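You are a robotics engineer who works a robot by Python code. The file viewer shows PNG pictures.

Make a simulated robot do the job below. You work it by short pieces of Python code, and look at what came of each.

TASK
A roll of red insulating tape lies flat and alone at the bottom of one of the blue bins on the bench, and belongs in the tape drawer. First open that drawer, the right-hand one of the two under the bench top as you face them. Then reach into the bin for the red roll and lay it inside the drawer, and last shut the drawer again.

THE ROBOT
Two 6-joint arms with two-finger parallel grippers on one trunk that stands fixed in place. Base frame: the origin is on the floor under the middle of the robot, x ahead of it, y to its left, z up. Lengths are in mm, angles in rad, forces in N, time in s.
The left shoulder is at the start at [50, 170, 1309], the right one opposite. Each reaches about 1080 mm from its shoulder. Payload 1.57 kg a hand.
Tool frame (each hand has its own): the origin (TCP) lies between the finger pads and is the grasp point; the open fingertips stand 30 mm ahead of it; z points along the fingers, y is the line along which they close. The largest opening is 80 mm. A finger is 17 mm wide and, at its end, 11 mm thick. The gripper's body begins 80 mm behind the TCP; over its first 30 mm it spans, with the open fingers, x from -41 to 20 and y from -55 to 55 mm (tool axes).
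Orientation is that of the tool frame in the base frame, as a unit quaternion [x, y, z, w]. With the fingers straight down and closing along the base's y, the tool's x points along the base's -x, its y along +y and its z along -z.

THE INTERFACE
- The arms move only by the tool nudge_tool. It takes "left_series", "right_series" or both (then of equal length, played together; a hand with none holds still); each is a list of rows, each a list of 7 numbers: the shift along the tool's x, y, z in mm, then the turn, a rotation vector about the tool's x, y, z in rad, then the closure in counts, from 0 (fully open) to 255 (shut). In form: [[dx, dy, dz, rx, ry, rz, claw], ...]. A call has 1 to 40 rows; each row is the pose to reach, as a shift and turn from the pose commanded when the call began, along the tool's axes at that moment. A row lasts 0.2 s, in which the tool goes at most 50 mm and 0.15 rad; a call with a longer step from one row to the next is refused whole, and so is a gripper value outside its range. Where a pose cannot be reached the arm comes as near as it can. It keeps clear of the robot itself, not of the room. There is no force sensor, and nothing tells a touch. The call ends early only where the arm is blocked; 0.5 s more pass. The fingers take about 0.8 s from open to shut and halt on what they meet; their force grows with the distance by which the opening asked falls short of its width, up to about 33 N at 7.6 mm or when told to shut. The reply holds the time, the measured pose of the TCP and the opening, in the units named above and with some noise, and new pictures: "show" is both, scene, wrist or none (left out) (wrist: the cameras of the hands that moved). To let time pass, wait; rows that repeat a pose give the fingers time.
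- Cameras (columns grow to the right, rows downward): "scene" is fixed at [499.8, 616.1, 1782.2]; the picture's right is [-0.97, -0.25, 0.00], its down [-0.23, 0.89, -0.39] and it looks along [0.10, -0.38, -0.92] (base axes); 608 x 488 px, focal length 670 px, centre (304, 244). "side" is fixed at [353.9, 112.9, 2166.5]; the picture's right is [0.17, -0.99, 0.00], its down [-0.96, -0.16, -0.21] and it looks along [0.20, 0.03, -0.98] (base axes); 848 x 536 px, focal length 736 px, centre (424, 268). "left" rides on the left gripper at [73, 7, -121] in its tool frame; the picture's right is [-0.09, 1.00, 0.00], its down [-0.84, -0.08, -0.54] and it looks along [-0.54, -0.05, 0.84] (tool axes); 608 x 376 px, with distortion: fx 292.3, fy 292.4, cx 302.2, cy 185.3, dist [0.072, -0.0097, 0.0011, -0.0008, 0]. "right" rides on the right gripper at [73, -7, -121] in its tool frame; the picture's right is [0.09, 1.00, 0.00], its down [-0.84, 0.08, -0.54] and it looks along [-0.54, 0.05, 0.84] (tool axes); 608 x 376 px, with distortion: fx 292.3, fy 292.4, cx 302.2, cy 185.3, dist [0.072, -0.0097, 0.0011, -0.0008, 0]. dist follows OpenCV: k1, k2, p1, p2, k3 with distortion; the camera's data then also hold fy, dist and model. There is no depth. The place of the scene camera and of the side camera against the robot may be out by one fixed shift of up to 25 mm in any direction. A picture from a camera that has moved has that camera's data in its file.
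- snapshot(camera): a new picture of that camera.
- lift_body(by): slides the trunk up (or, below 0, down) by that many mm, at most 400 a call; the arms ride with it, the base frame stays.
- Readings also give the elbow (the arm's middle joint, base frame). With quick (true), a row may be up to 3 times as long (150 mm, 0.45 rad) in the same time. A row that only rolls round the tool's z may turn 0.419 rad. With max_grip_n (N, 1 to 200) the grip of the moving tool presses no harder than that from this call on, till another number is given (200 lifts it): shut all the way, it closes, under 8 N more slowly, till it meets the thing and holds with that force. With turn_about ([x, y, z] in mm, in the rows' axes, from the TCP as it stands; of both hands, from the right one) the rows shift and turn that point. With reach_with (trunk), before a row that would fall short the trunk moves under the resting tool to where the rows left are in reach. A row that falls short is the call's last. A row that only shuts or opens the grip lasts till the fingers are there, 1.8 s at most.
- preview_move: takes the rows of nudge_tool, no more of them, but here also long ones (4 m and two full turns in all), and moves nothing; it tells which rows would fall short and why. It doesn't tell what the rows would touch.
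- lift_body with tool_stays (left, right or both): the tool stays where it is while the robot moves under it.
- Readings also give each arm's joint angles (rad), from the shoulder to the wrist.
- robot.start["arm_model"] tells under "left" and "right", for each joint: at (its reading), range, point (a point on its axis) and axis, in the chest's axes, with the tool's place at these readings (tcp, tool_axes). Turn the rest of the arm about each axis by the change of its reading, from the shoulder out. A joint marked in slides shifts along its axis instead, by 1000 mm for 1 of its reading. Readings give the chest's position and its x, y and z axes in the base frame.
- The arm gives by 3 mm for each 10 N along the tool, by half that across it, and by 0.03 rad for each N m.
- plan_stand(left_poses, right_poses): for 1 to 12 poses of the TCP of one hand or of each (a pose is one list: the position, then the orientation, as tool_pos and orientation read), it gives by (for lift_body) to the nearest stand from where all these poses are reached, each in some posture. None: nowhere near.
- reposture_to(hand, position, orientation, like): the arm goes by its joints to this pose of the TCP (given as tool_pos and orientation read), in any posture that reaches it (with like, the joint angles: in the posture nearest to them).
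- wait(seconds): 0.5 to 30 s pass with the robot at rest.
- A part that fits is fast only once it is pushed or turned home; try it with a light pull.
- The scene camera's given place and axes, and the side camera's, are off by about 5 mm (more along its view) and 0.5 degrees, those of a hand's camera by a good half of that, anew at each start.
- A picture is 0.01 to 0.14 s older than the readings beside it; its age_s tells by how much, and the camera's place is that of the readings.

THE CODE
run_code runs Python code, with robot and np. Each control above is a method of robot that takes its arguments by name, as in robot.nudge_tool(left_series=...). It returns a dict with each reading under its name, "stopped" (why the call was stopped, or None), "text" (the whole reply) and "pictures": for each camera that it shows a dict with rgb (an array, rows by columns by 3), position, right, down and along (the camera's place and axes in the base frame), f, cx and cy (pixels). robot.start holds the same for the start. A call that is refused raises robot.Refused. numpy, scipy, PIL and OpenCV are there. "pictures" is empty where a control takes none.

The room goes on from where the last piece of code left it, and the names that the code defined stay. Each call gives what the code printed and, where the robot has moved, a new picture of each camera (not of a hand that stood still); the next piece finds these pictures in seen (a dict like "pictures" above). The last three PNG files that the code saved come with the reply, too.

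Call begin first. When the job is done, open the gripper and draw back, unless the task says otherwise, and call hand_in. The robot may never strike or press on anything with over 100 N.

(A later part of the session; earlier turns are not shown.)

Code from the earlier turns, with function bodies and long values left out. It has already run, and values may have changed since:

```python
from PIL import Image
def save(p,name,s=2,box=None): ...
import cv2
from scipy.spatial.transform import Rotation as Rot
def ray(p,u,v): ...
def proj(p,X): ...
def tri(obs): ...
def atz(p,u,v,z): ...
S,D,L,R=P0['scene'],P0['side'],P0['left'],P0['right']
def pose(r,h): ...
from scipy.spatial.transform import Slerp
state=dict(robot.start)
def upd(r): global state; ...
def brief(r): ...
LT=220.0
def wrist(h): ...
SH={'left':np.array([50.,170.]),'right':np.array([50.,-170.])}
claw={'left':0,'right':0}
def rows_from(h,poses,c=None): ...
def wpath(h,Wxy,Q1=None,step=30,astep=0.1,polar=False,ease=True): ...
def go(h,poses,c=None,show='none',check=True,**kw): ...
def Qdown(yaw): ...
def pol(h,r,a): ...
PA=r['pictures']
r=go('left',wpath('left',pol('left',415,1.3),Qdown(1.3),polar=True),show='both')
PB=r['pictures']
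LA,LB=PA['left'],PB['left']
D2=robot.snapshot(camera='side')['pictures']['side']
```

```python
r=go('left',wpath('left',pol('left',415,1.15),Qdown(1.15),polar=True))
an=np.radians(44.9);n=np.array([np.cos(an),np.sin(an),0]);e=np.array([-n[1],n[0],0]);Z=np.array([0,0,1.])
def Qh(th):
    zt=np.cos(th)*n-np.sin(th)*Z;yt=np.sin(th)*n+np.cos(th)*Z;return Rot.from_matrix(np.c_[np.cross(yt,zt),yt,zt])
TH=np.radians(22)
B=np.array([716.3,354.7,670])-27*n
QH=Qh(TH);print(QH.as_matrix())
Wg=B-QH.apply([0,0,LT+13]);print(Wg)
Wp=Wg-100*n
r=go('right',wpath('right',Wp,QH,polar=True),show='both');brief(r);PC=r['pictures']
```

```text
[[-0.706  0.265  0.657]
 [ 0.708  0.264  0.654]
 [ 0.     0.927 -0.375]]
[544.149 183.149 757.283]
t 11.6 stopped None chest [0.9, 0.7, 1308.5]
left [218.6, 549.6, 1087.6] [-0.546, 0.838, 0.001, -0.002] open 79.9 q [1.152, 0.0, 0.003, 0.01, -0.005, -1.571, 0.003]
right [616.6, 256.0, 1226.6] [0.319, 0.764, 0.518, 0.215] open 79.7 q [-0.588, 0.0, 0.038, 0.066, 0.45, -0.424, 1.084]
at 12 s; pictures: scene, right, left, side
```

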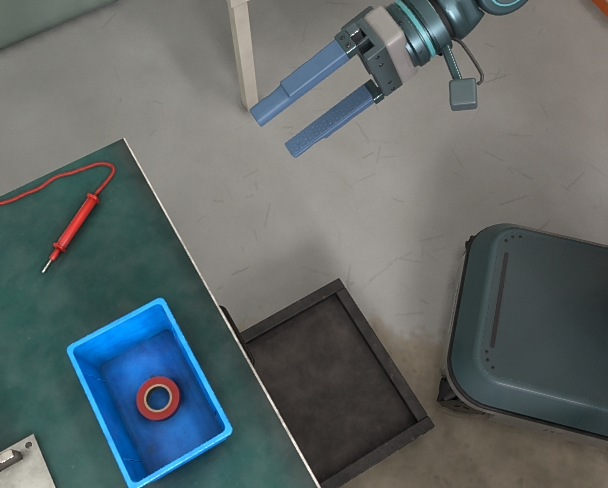

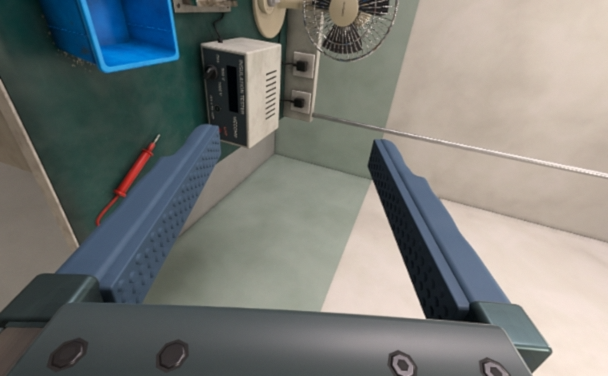

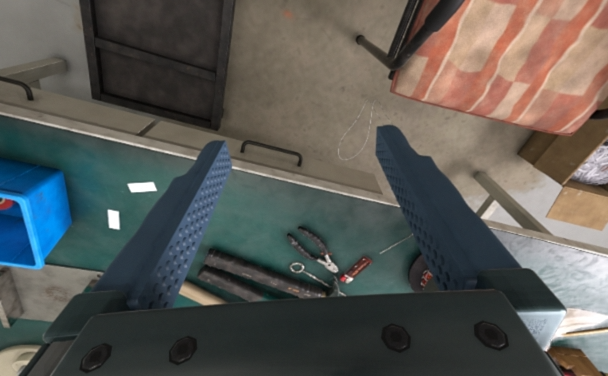

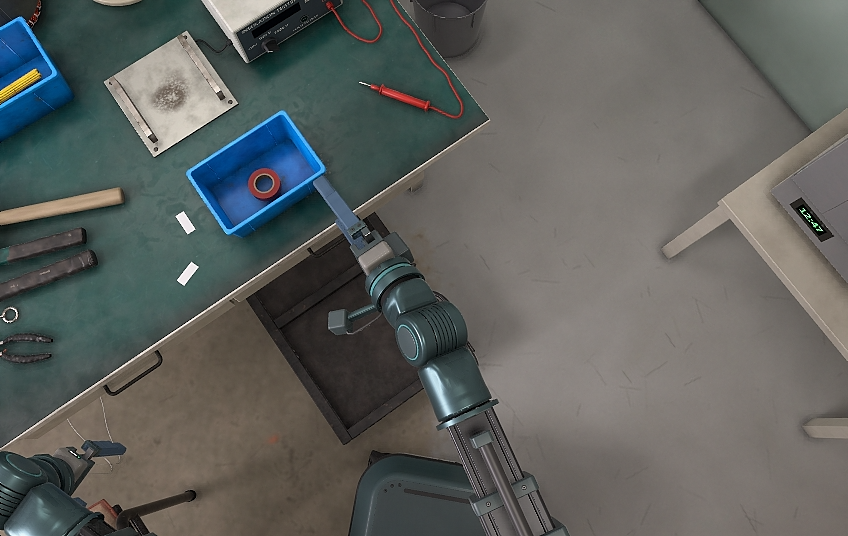

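```python
LC=seen['left']
print('seat corner',tri([(LB,356,103),(LC,389.5,91)]))
def snap(*cs): return [robot.snapshot(camera=c)['pictures'][c] for c in cs]
r=upd(robot.lift_body(by=-400));brief(r)
R1,L1=snap('right','left')
save(R1,'a.png',2)
```

```text
seat corner (array([ 89.14 , 763.266, 481.838]), array([1.261, 1.261]))
t 16.8 stopped None chest [1.0, 1.6, 909.6]
left [218.0, 548.6, 687.4] [-0.546, 0.838, 0.001, -0.002] open 79.9 q [1.15, 0.0, 0.003, 0.01, -0.005, -1.571, 0.003]
right [617.1, 255.9, 826.3] [0.319, 0.765, 0.516, 0.215] open 79.7 q [-0.586, 0.0, 0.038, 0.066, 0.447, -0.428, 1.086]
at 17 s; pictures: scene, right, left, side, a.png
```

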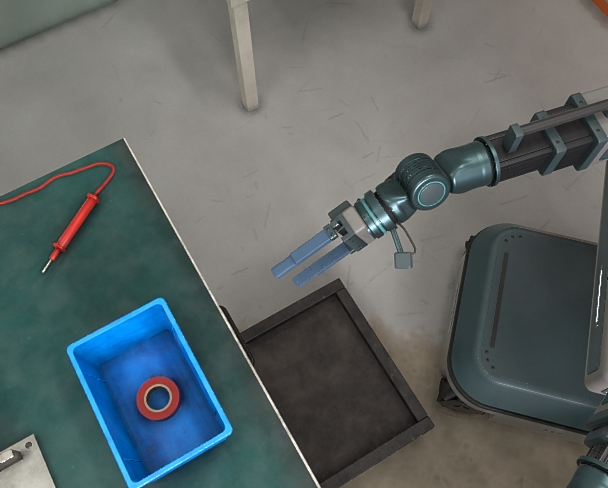

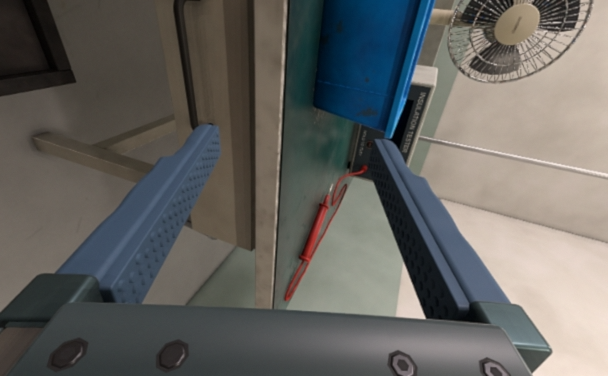

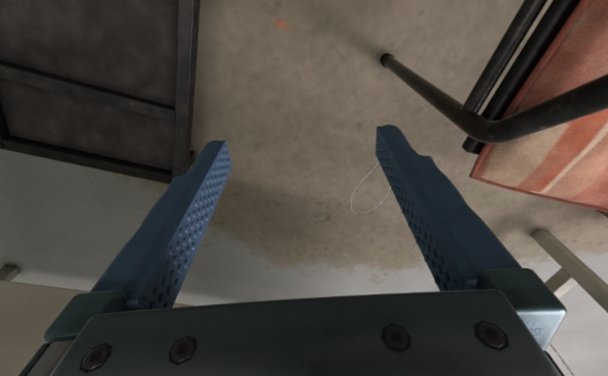

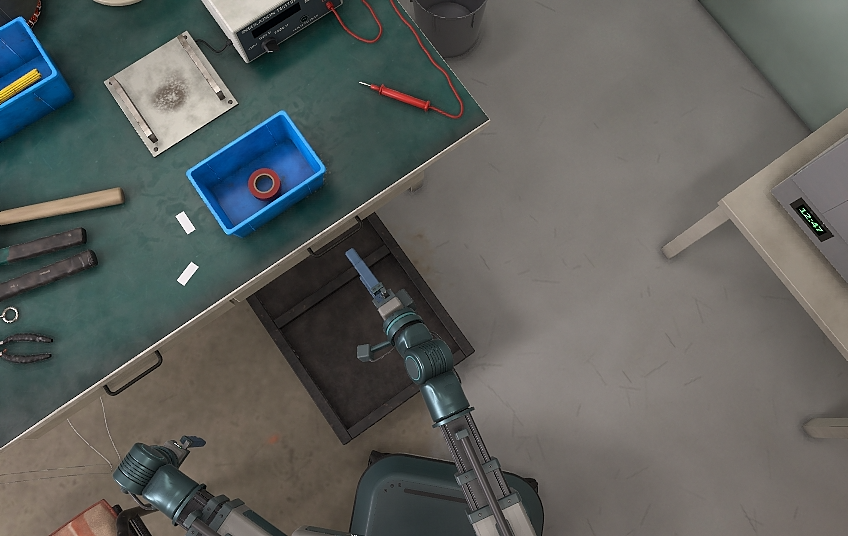

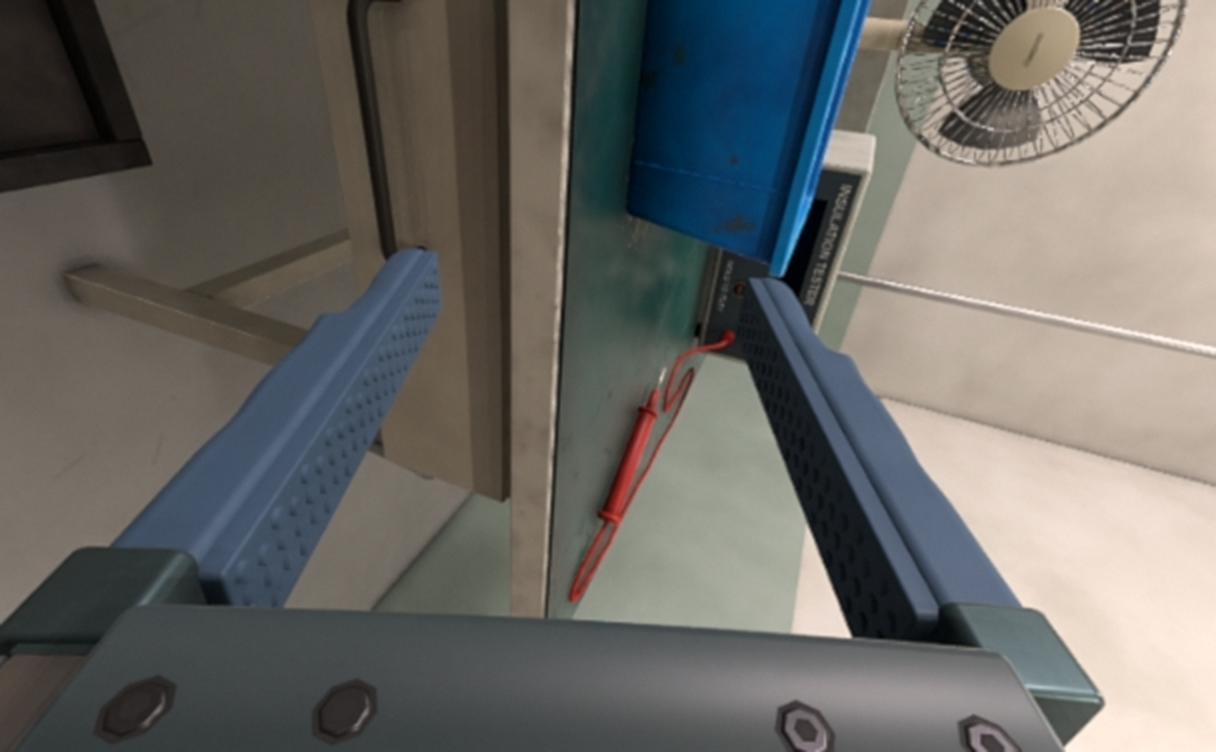

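```python
r=upd(robot.lift_body(by=-80));R2,=snap('right')
r=upd(robot.lift_body(by=float(Wg[2]-wrist('right')[2])));brief(r);R3,=snap('right')
def mark(p,pts,name,s=2,box=None):
    im=p['rgb'].astype(np.uint8).copy();x0=y0=0
    if box: x0,y0=box[:2];im=im[box[1]:box[3],box[0]:box[2]]
    im=cv2.resize(im,None,fx=s,fy=s,interpolation=cv2.INTER_CUBIC)
    for X in pts:
        u,v=proj(p,X);cv2.circle(im,(int((u-x0+.5)*s),int((v-y0+.5)*s)),3,(255,255,0),-1)
    Image.fromarray(im).save(name)
hp=[B+t*e for t in (-45,0,45)]+[B+27*n+t*e for t in (-60,60)]
mark(R2,hp,'a.png',4,(150,0,400,220));mark(R3,hp,'b.png',4,(150,0,400,220));mark(R1,hp,'c.png',4,(150,0,400,220))
```

```text
t 19.6 stopped None chest [0.9, 1.6, 757.0]
left [218.5, 547.2, 535.9] [-0.546, 0.838, 0.001, -0.002] open 79.9 q [1.15, 0.0, 0.003, 0.01, -0.005, -1.571, 0.005]
right [615.9, 255.3, 674.9] [0.318, 0.765, 0.517, 0.215] open 79.7 q [-0.588, 0.0, 0.038, 0.066, 0.449, -0.426, 1.086]
at 20 s; pictures: scene, right, left, side, a.png, b.png, c.png
```

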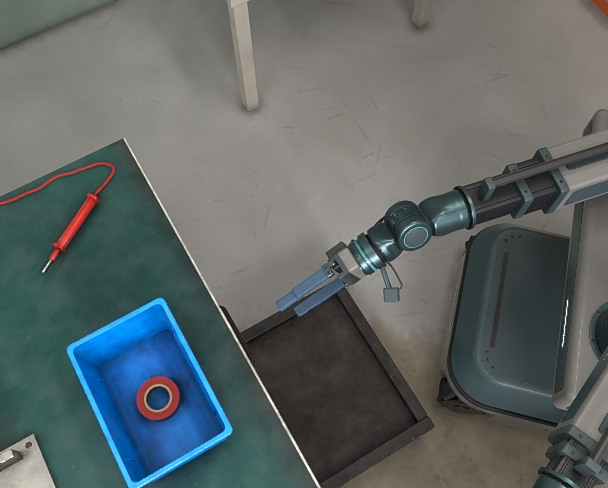

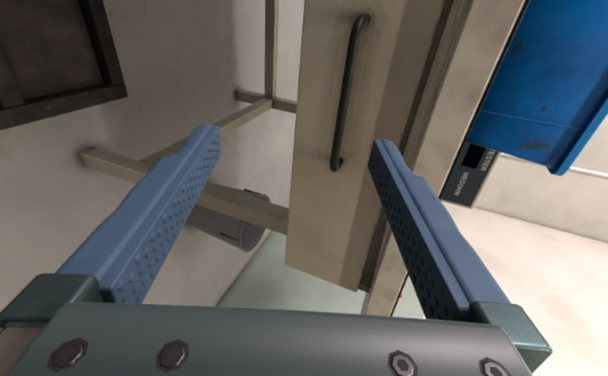

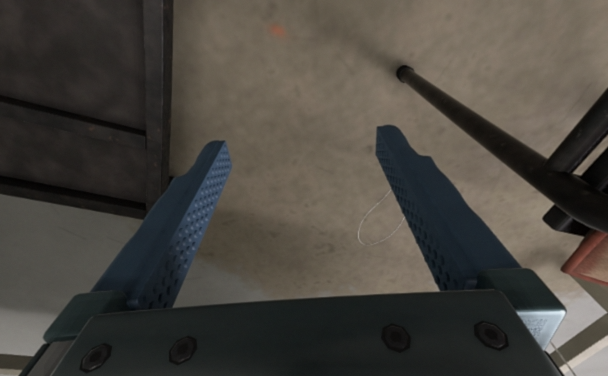

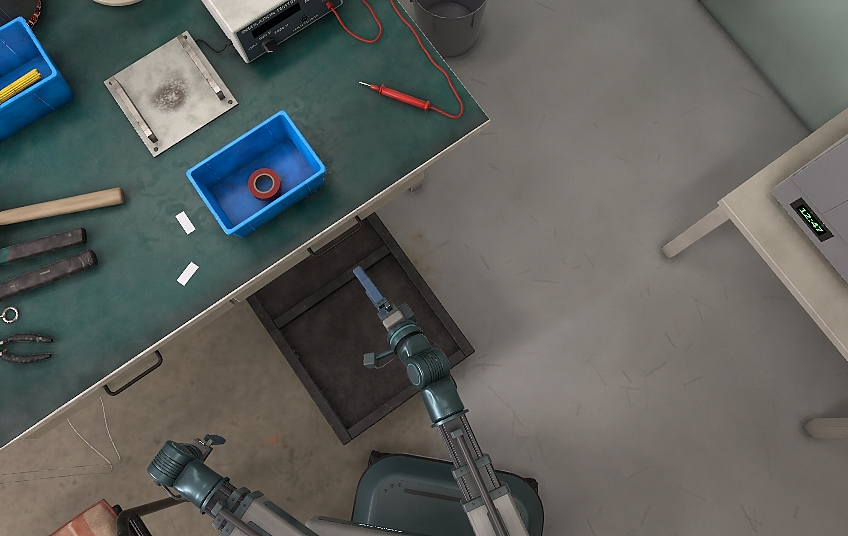

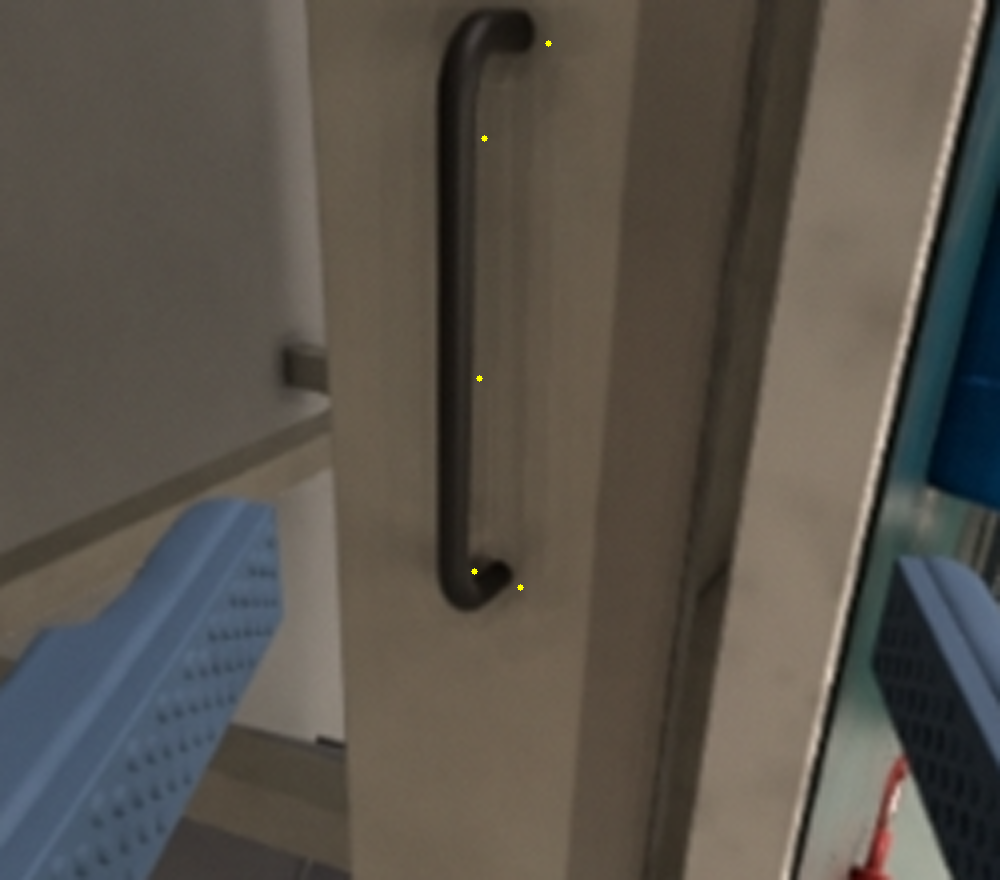

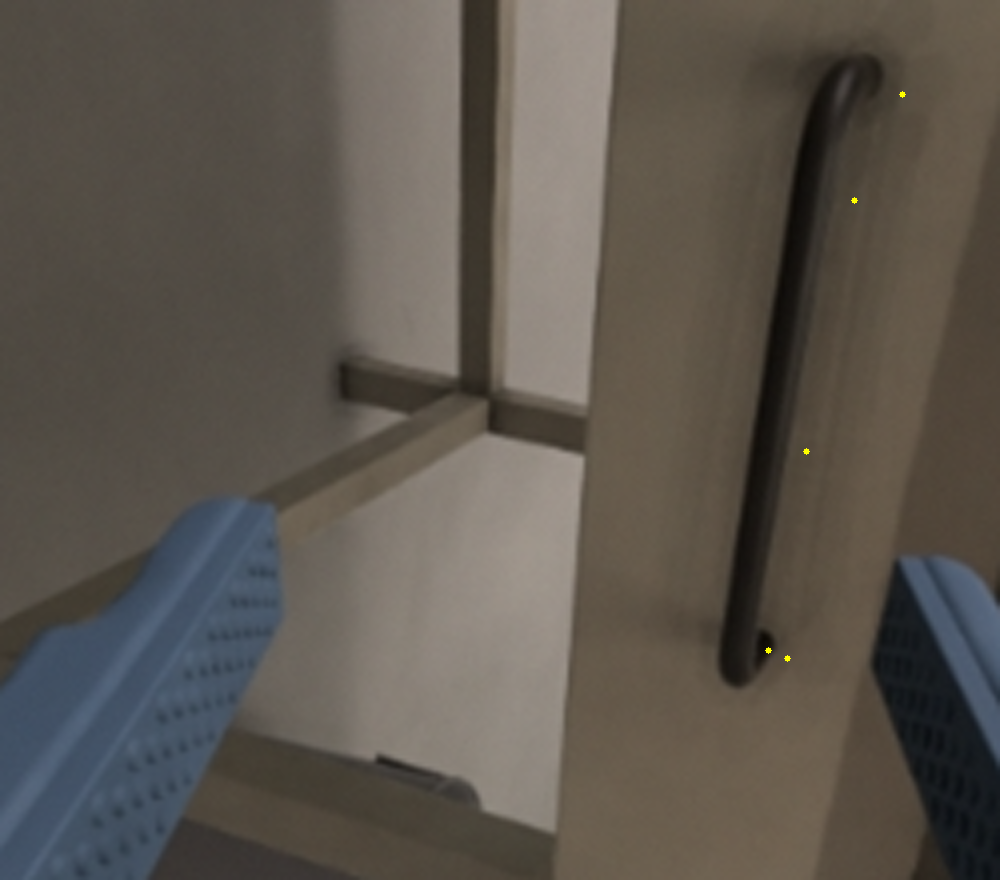

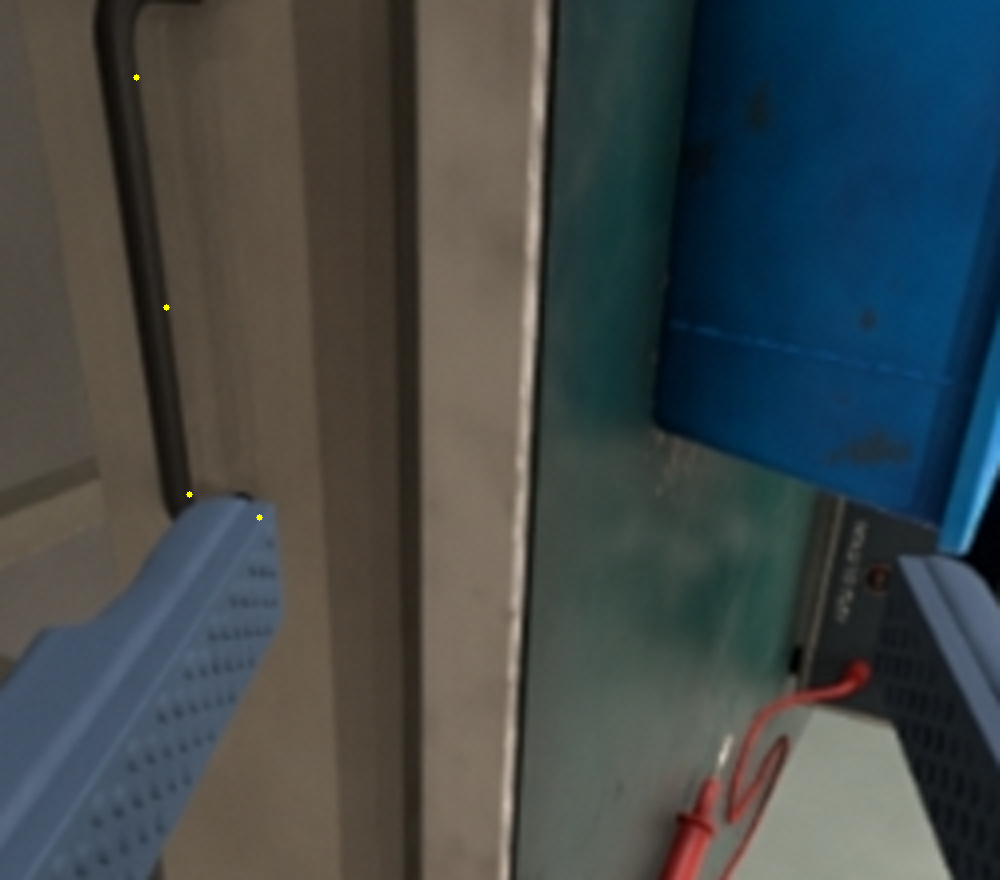

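```python
from scipy.optimize import least_squares
def cp(x,y,s=4,x0=150,y0=0): return (x0+x/s-.5,y0+y/s-.5)
obs=[(R2,457,138),(R2,456,378),(R2,454,560),(R3,810,200),(R3,772,430),(R3,742,640),(R1,118,77),(R1,150,307),(R1,176,480)]
def res(x):
    P=B+x[0]*n+x[1]*Z;d=e+x[2]*n;d/=np.linalg.norm(d);o_=[]
    for p,a,b in obs:
        o,dd=ray(p,*cp(a,b));c=np.cross(d,dd);o_.append((P-o)@c/np.linalg.norm(c))
    return o_
s=least_squares(res,[0,0,0]);print(s.x,s.fun)
for nm,a,b in [('L',(515,32),(860,75)),('R',(497,575),(759,648))]:
    X,er=tri([(R2,*cp(*a)),(R3,*cp(*b))]);print(nm,X,er,(X-B)@n,(X-B)@e)
def ne(X): return np.array([X@n,X@e,X[2]])
print('B',ne(B))
X,er=tri([(R3,285,264),(R1,192,228)]);print('front lower right',ne(X),er)
X,er=tri([(R3,340,285),(R1,236,245)]);print('front upper right',ne(X),er)
X,er=tri([(R3,359,291),(R1,253,250)]);print('front upper back right',ne(X),er)
X,er=tri([(R3,467,141),(R1,313.5,106)]);print('bin bottom corner',ne(X),er)
save(R3,'a.png',2);save(R2,'b.png',2)
```

```text
[ 4.617 -8.203 -0.02 ] [ 0.202  0.148 -0.062 -0.521 -0.373  0.749  0.191 -0.303 -0.039]
L [675.793 401.083 660.652] [0.563 0.563] 31.047575238417743 61.44748848828702
R [759.159 313.514 662.327] [0.395 0.395] 28.286709638865783 -59.42684631163321
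B [ 730.756 -254.368  670.   ]
front lower right [ 761.051 -486.175  613.735] [0.827 0.827]
front upper right [ 757.352 -482.238  691.525] [0.205 0.205]
front upper back right [ 762.491 -485.719  715.536] [0.252 0.252]
bin bottom corner [ 798.709 -280.049  768.38 ] [1.004 1.004]
at 20 s; pictures: a.png, b.png
```

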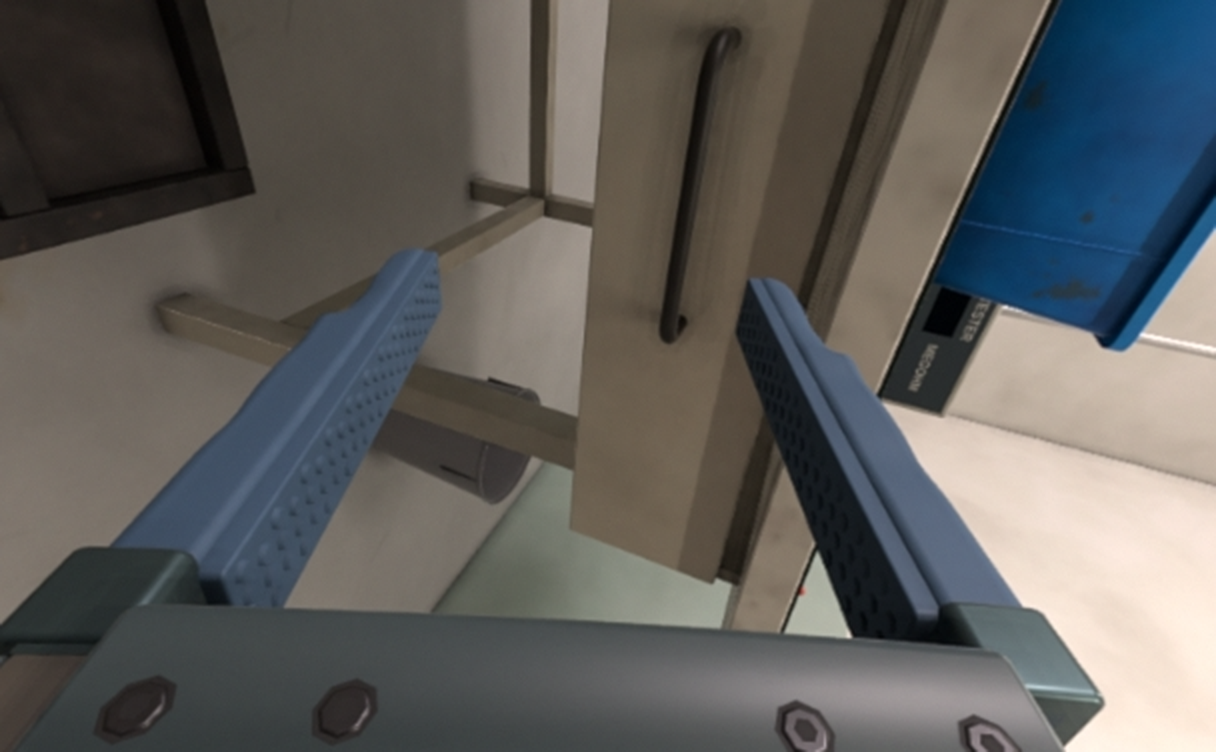

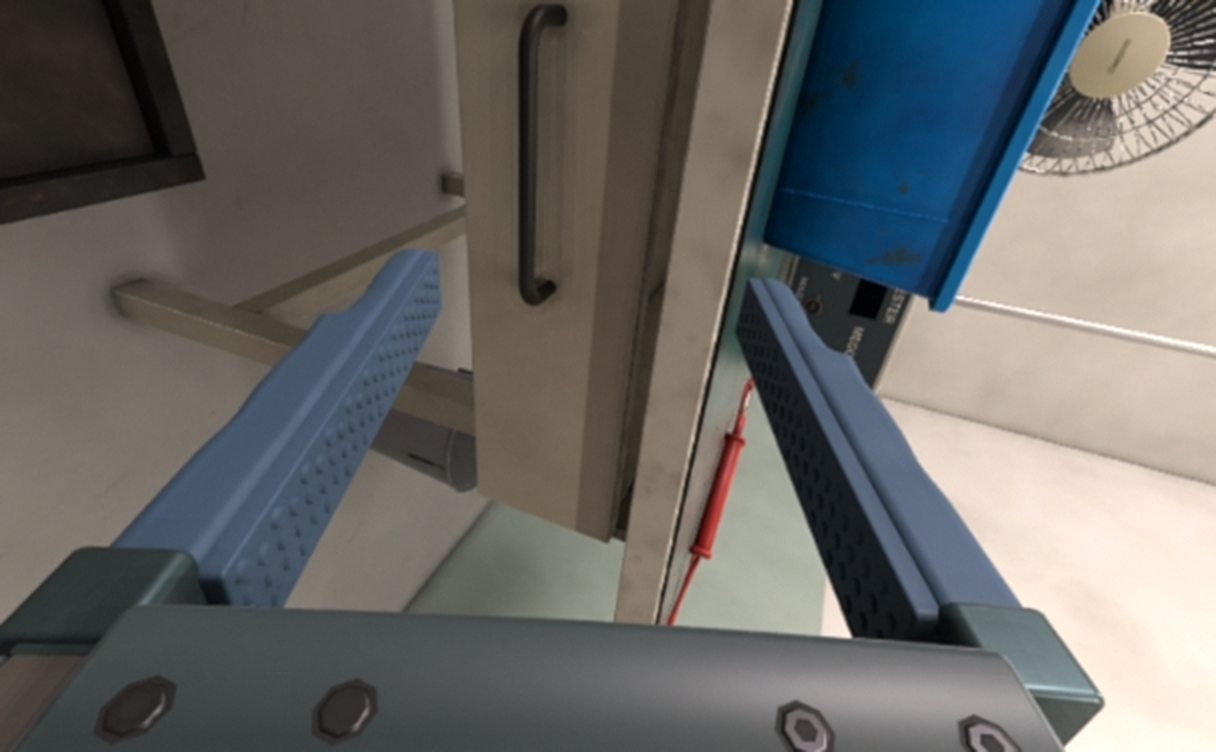

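```python
B=B+4.6*n-8.2*Z+1.0*e
TH=np.radians(18);QH=Qh(TH)
Wg=B-QH.apply([0,0,LT+17]);print(Wg,ne(Wg))
r=go('right',wpath('right',Wg-80*n,QH),c=166)
r=upd(robot.lift_body(by=float(Wg[2]-wrist('right')[2])))
r=go('right',wpath('right',Wg-28*n,QH,step=12),show='both');brief(r);R4=r['pictures']['right']
p,Q=pose(state,'right');print('bar in tool',Q.inv().apply(B-p))
mark(R4,[B+t*e for t in (-45,0,45)]+[B+26*n+t*e for t in (-60,60)],'a.png',4,(180,0,430,250))
```

```text
[540.067 180.493 735.037] [ 509.956 -253.368  735.037]
t 23.8 stopped None chest [0.4, 1.6, 736.1]
left [217.7, 548.6, 515.4] [-0.546, 0.838, 0.001, -0.002] open 79.9 q [1.15, 0.0, 0.003, 0.01, -0.005, -1.571, 0.005]
right [669.1, 308.8, 667.4] [0.311, 0.747, 0.543, 0.225] open 27.6 q [-0.611, 0.0, 0.073, 0.101, 0.485, -0.354, 1.061]
bar in tool [ 0.218  8.103 43.036]
at 24 s; pictures: scene, right, left, side, a.png
```

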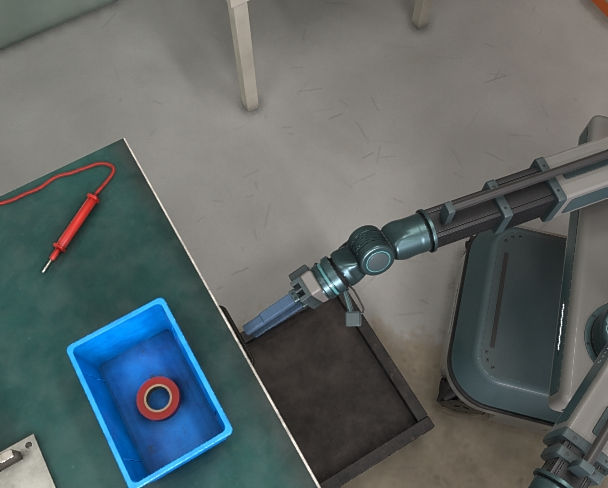

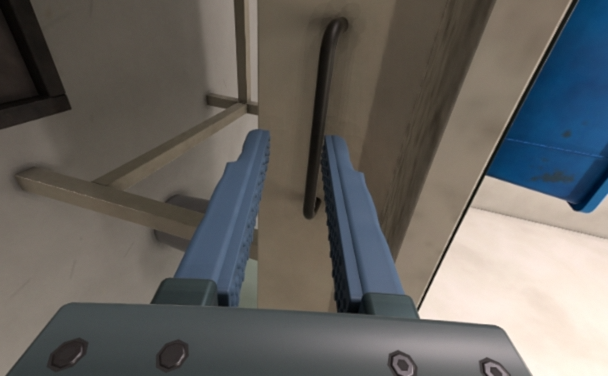

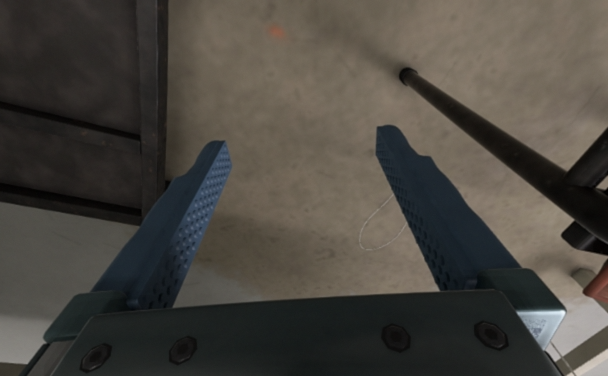

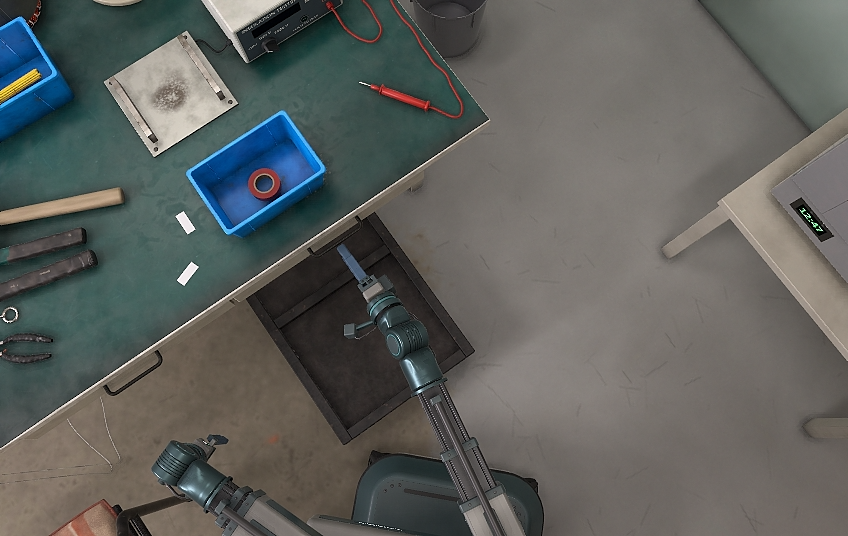

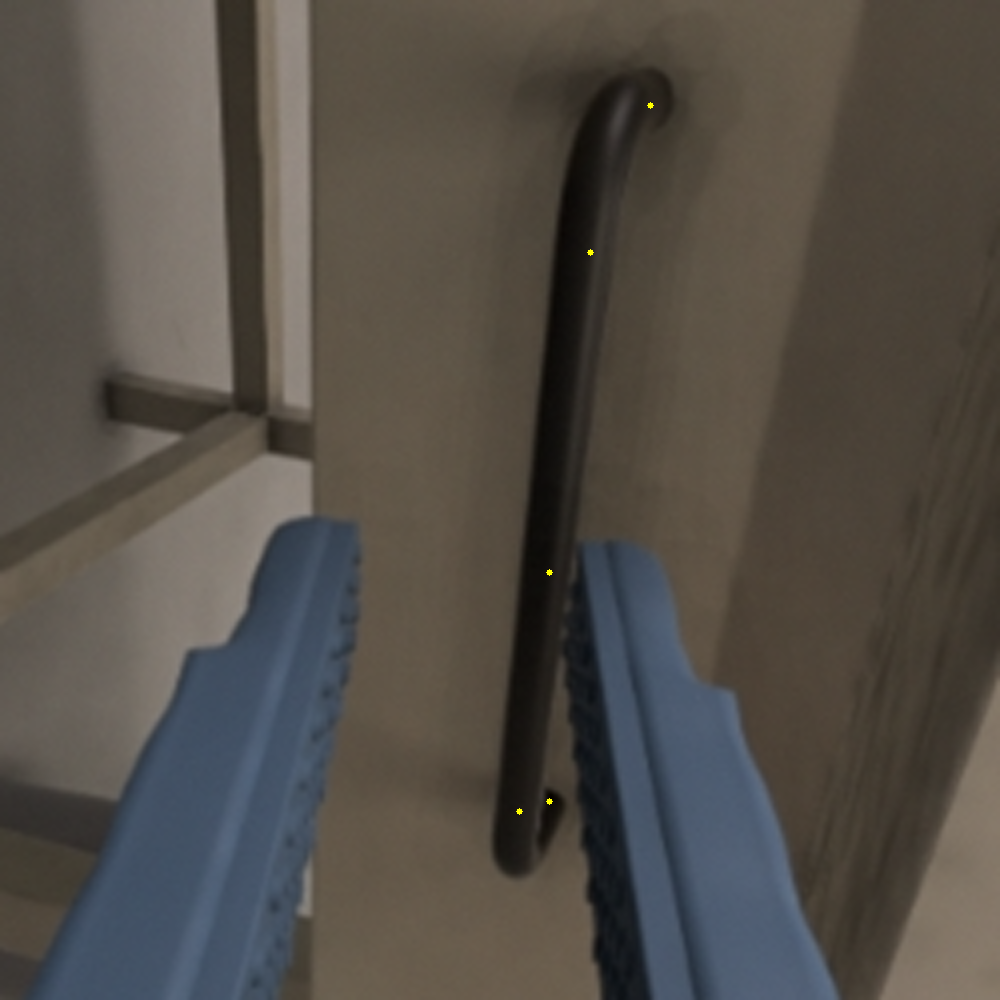

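```python
r=go('right',wpath('right',Wg,QH,step=6),show='wrist');brief(r);R5=r['pictures']['right']
p,Q=pose(state,'right');print('bar in tool',Q.inv().apply(B-p))
mark(R5,[B+t*e for t in (-45,0,45)]+[B+26*n+t*e for t in (-60,60)]+[p+Q.apply([8.5,s*13.8,30]) for s in (1,-1)],'a.png',4,(180,0,430,250))
```

```text
t 25.3 stopped None chest [0.4, 1.6, 736.1]
left [217.7, 548.6, 515.4] [-0.546, 0.838, 0.001, -0.002] open 79.9 q [1.15, 0.0, 0.003, 0.01, -0.003, -1.571, 0.005]
right [688.6, 328.0, 667.9] [0.311, 0.747, 0.543, 0.225] open 27.6 q [-0.62, 0.0, 0.087, 0.113, 0.468, -0.349, 1.08]
bar in tool [ 0.362 -0.834 17.166]
at 25 s; pictures: scene, right, side, a.png
```

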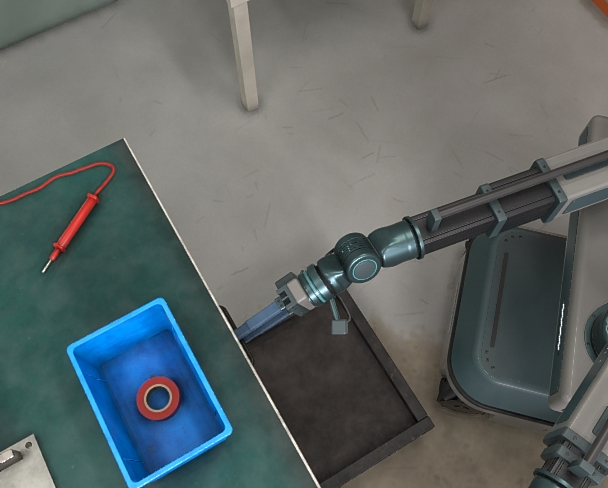

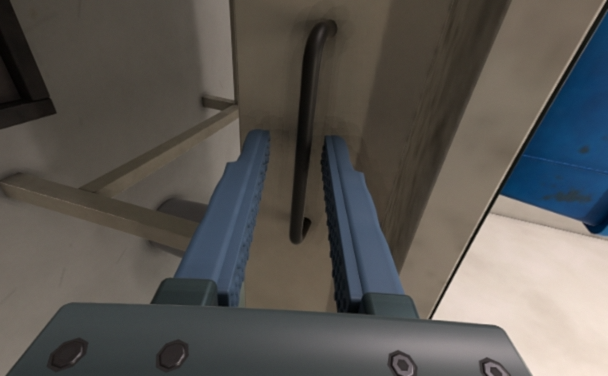

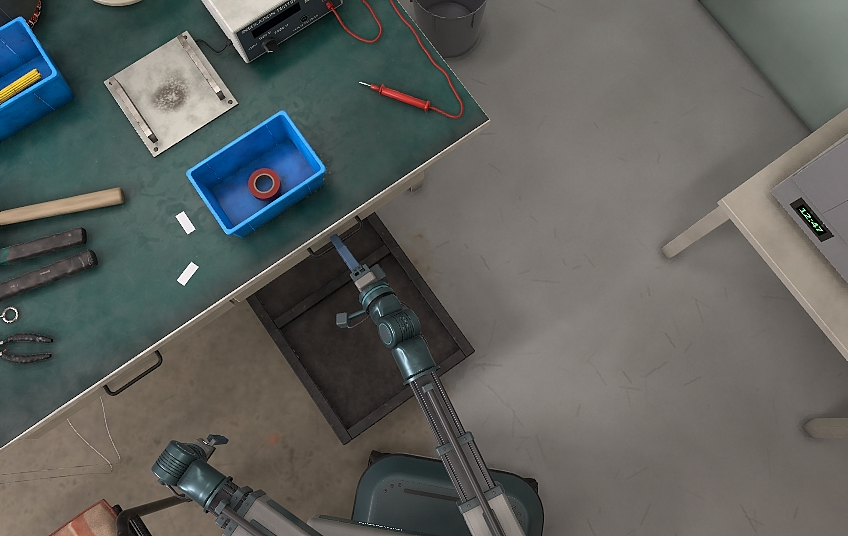

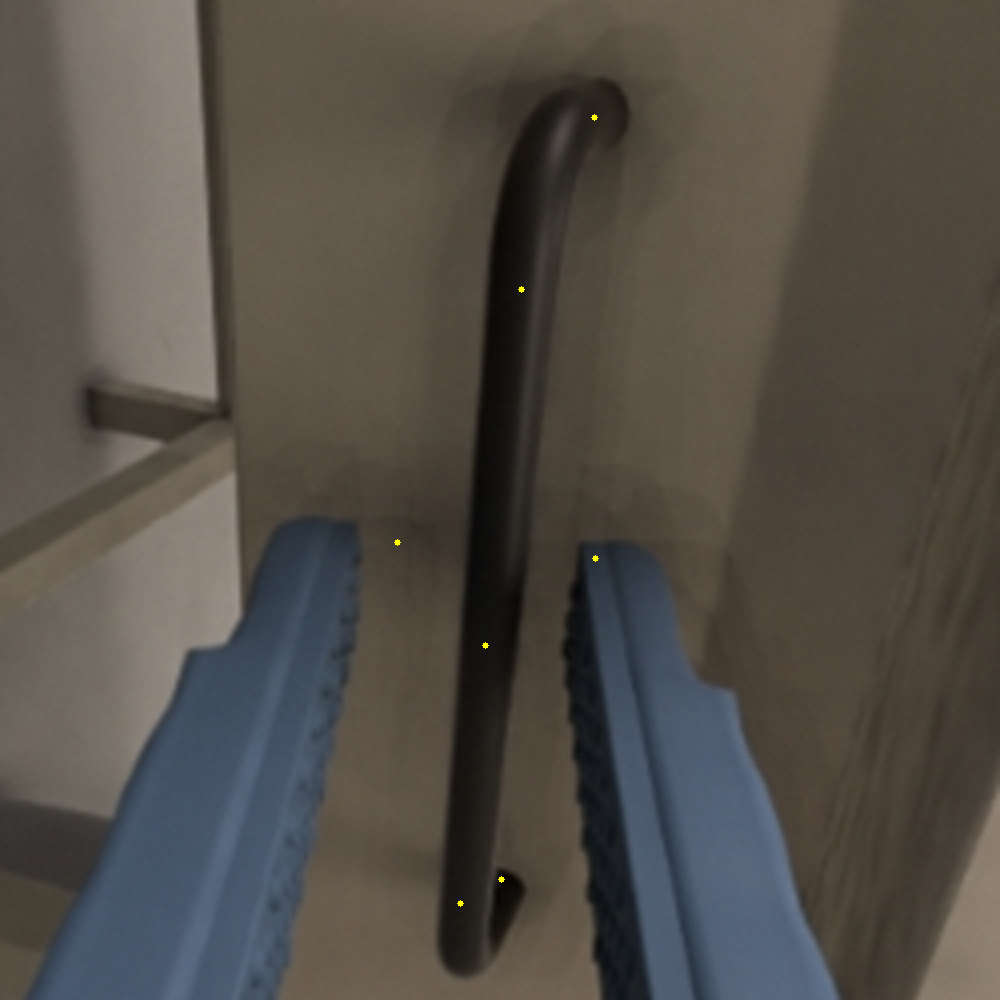

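```python
r=upd(robot.lift_body(by=3))
def grip(h,c,nrow=1,**kw):
    claw[h]=c
    return upd(robot.nudge_tool(**{h+'_series':[[0,0,0,0,0,0,c]]*nrow},**kw))
r=grip('right',255,2,show='wrist');brief(r);save(r['pictures']['right'],'a.png',3,(180,0,430,250))
Wshut=wrist('right').copy();Pshut=pose(state,'right')[0].copy();print(ne(Wshut),ne(Pshut))
r=go('right',wpath('right',Wshut-30*n,QH,step=5),show='wrist');brief(r);save(r['pictures']['right'],'b.png',3,(180,0,430,250));print(ne(pose(state,'right')[0]))
```

```text
t 27.0 stopped None chest [0.1, 1.7, 738.8]
left [217.9, 549.1, 518.0] [-0.546, 0.838, 0.0, -0.001] open 79.9 q [1.15, 0.0, 0.003, 0.01, -0.005, -1.571, 0.005]
right [687.8, 326.9, 671.3] [0.308, 0.746, 0.545, 0.226] open 7.9 q [-0.618, 0.0, 0.087, 0.113, 0.487, -0.349, 1.056]
[ 508.319 -254.466  738.056] [ 717.946 -253.942  671.3  ]
t 28.7 stopped None chest [0.2, 1.9, 738.8]
left [218.0, 549.1, 517.8] [-0.546, 0.838, 0.0, -0.001] open 79.9 q [1.15, 0.0, 0.003, 0.01, -0.005, -1.571, 0.003]
right [668.7, 306.9, 671.9] [0.308, 0.746, 0.545, 0.226] open 7.9 q [-0.609, 0.0, 0.073, 0.099, 0.51, -0.353, 1.033]
[ 690.299 -254.627  671.9  ]
at 29 s; pictures: scene, right, side, a.png, b.png
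```

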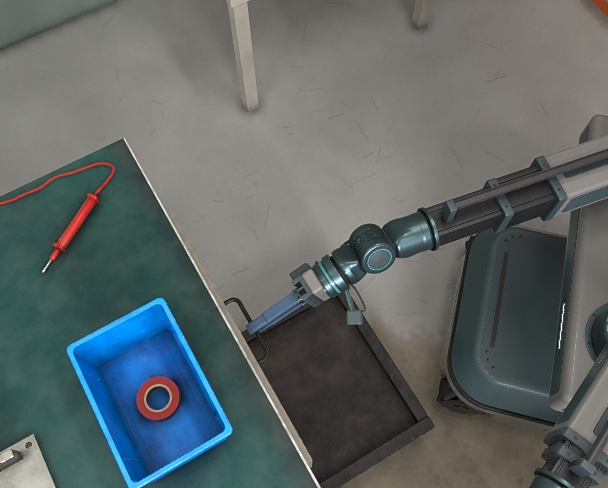

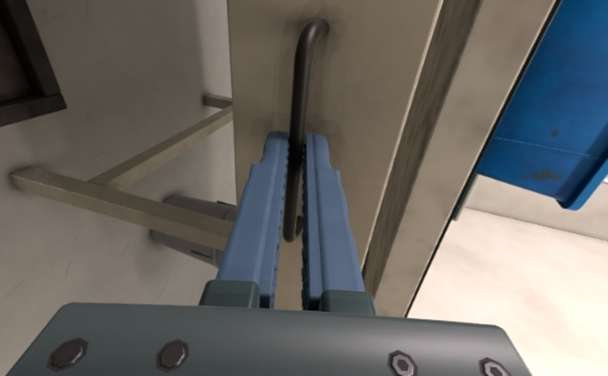

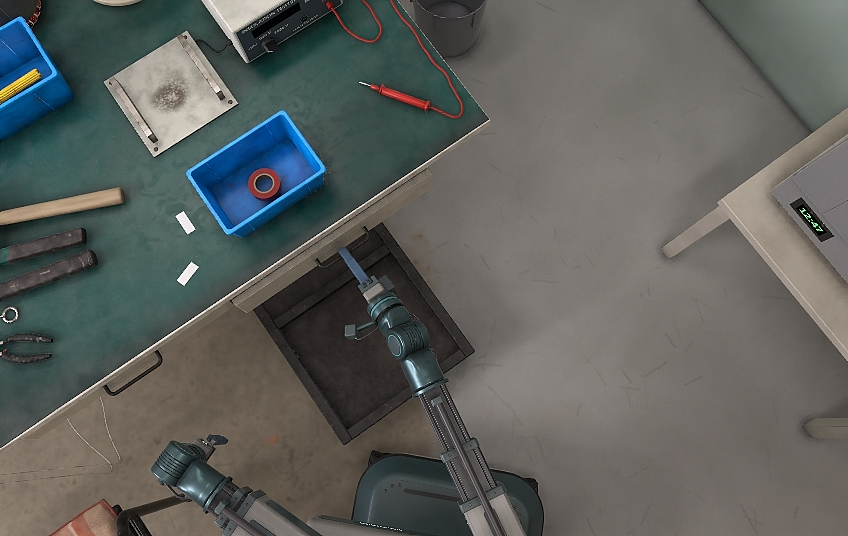

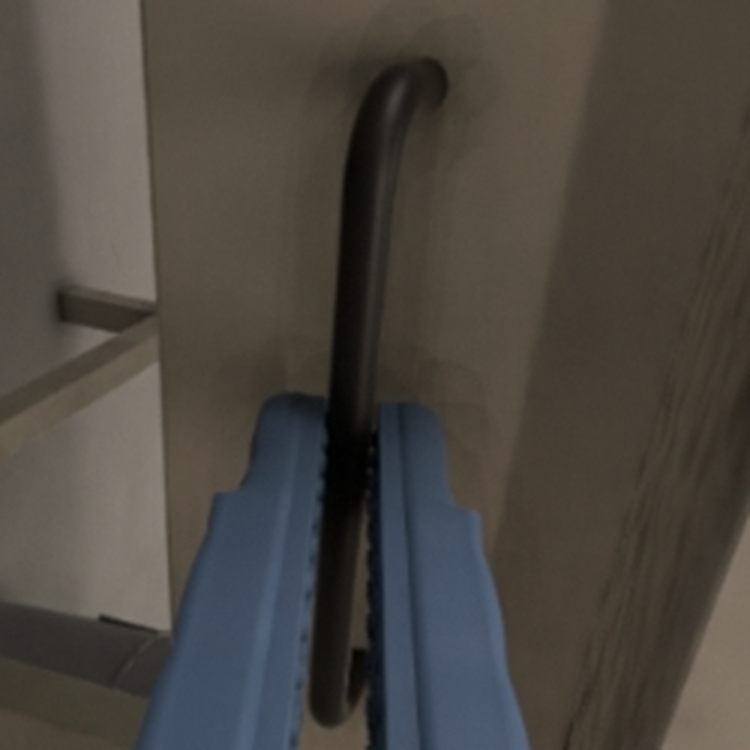

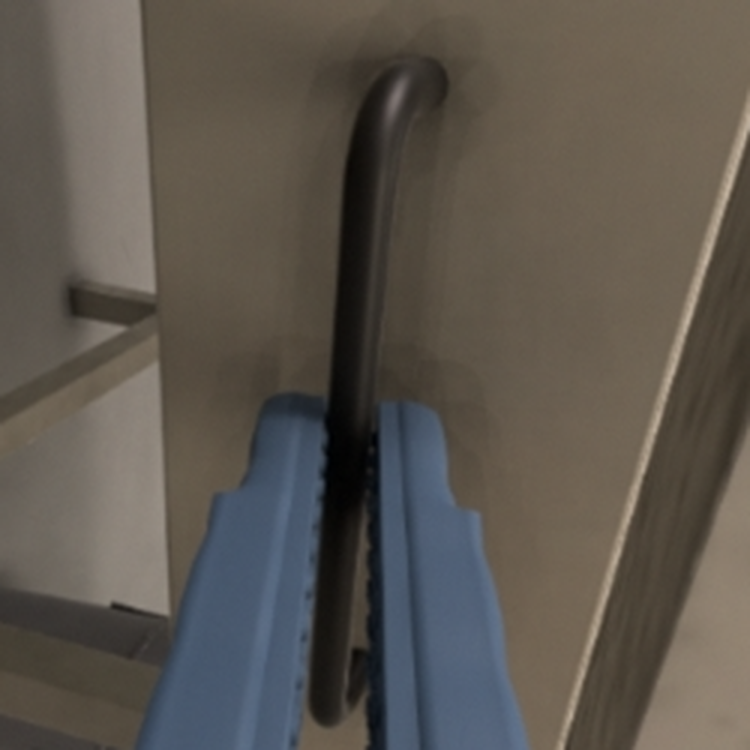

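```python
def shift(h,d,step=8,c=None,show='wrist',check=True,**kw):
    p,Q=pose(state,h);d=np.array(d,float);N=int(min(40,max(2,np.ceil(np.linalg.norm(d)/step))))
    ss=np.linspace(0,1,N+1)[1:];ss=0.6*ss+0.4*(0.5-0.5*np.cos(np.pi*ss))
    return go(h,[(p+s*d,Q) for s in ss],c=c,show=show,check=check,**kw)
r=shift('right',-80*n,step=7);brief(r);print(ne(pose(state,'right')[0]));save(r['pictures']['right'],'a.png',3,(180,0,430,250))
```

```text
t 31.5 stopped None chest [0.1, 1.8, 738.7]
left [218.0, 549.1, 517.9] [-0.546, 0.838, 0.0, -0.001] open 79.9 q [1.15, 0.0, 0.003, 0.01, -0.005, -1.571, 0.005]
right [611.5, 249.5, 671.0] [0.308, 0.746, 0.545, 0.226] open 7.9 q [-0.581, 0.0, 0.035, 0.061, 0.574, -0.367, 0.963]
[ 609.265 -254.91   671.   ]
at 31 s; pictures: scene, right, side, a.png
```

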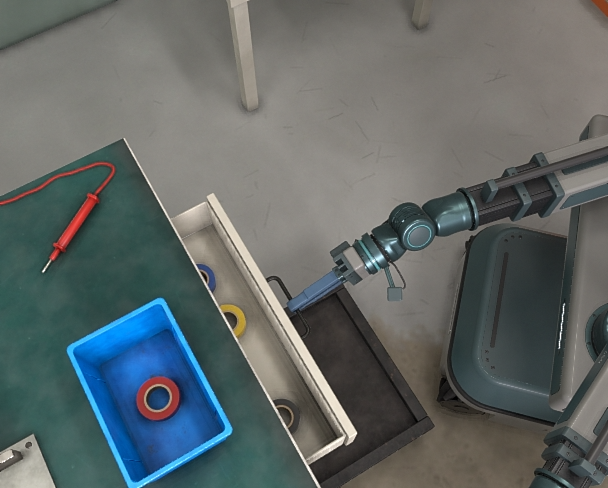

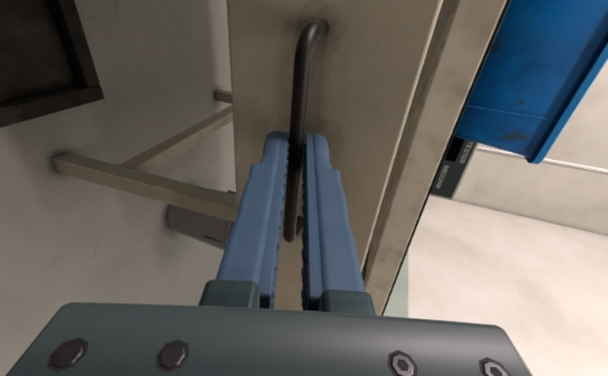

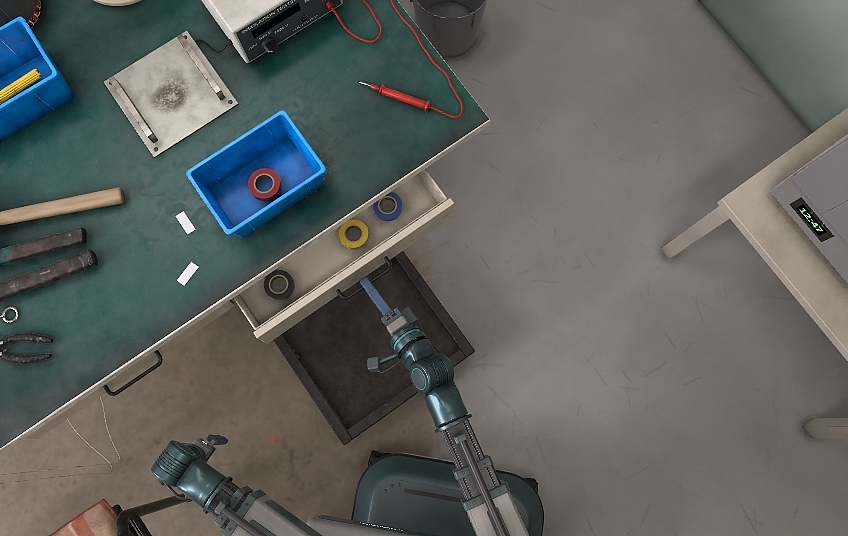

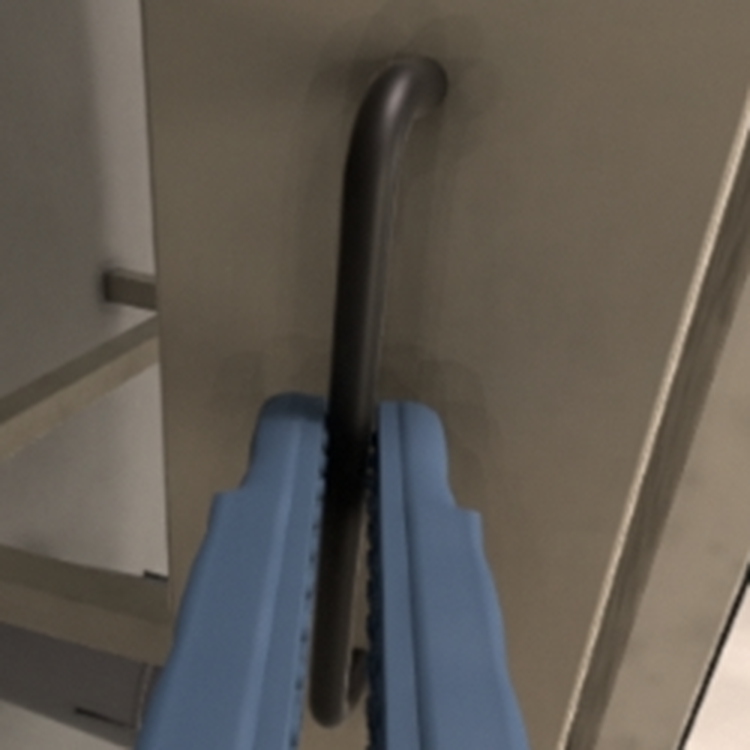

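```python
r=shift('right',-68*n,step=6);brief(r);print(ne(pose(state,'right')[0]));save(r['pictures']['right'],'a.png',3,(180,0,430,250))
Popen,Qopen=pose(state,'right');Wopen=wrist('right');Zchest_handle=state['chest position'][2]
```

```text
t 34.3 stopped None chest [0.2, 1.7, 738.7]
left [218.0, 549.1, 517.9] [-0.546, 0.838, 0.001, -0.002] open 79.9 q [1.15, 0.0, 0.003, 0.01, -0.005, -1.571, 0.003]
right [562.8, 202.1, 670.7] [0.308, 0.745, 0.546, 0.226] open 7.9 q [-0.55, 0.0, 0.003, 0.024, 0.637, -0.384, 0.897]
[ 541.31  -254.109  670.7  ]
at 34 s; pictures: scene, right, side, a.png
```

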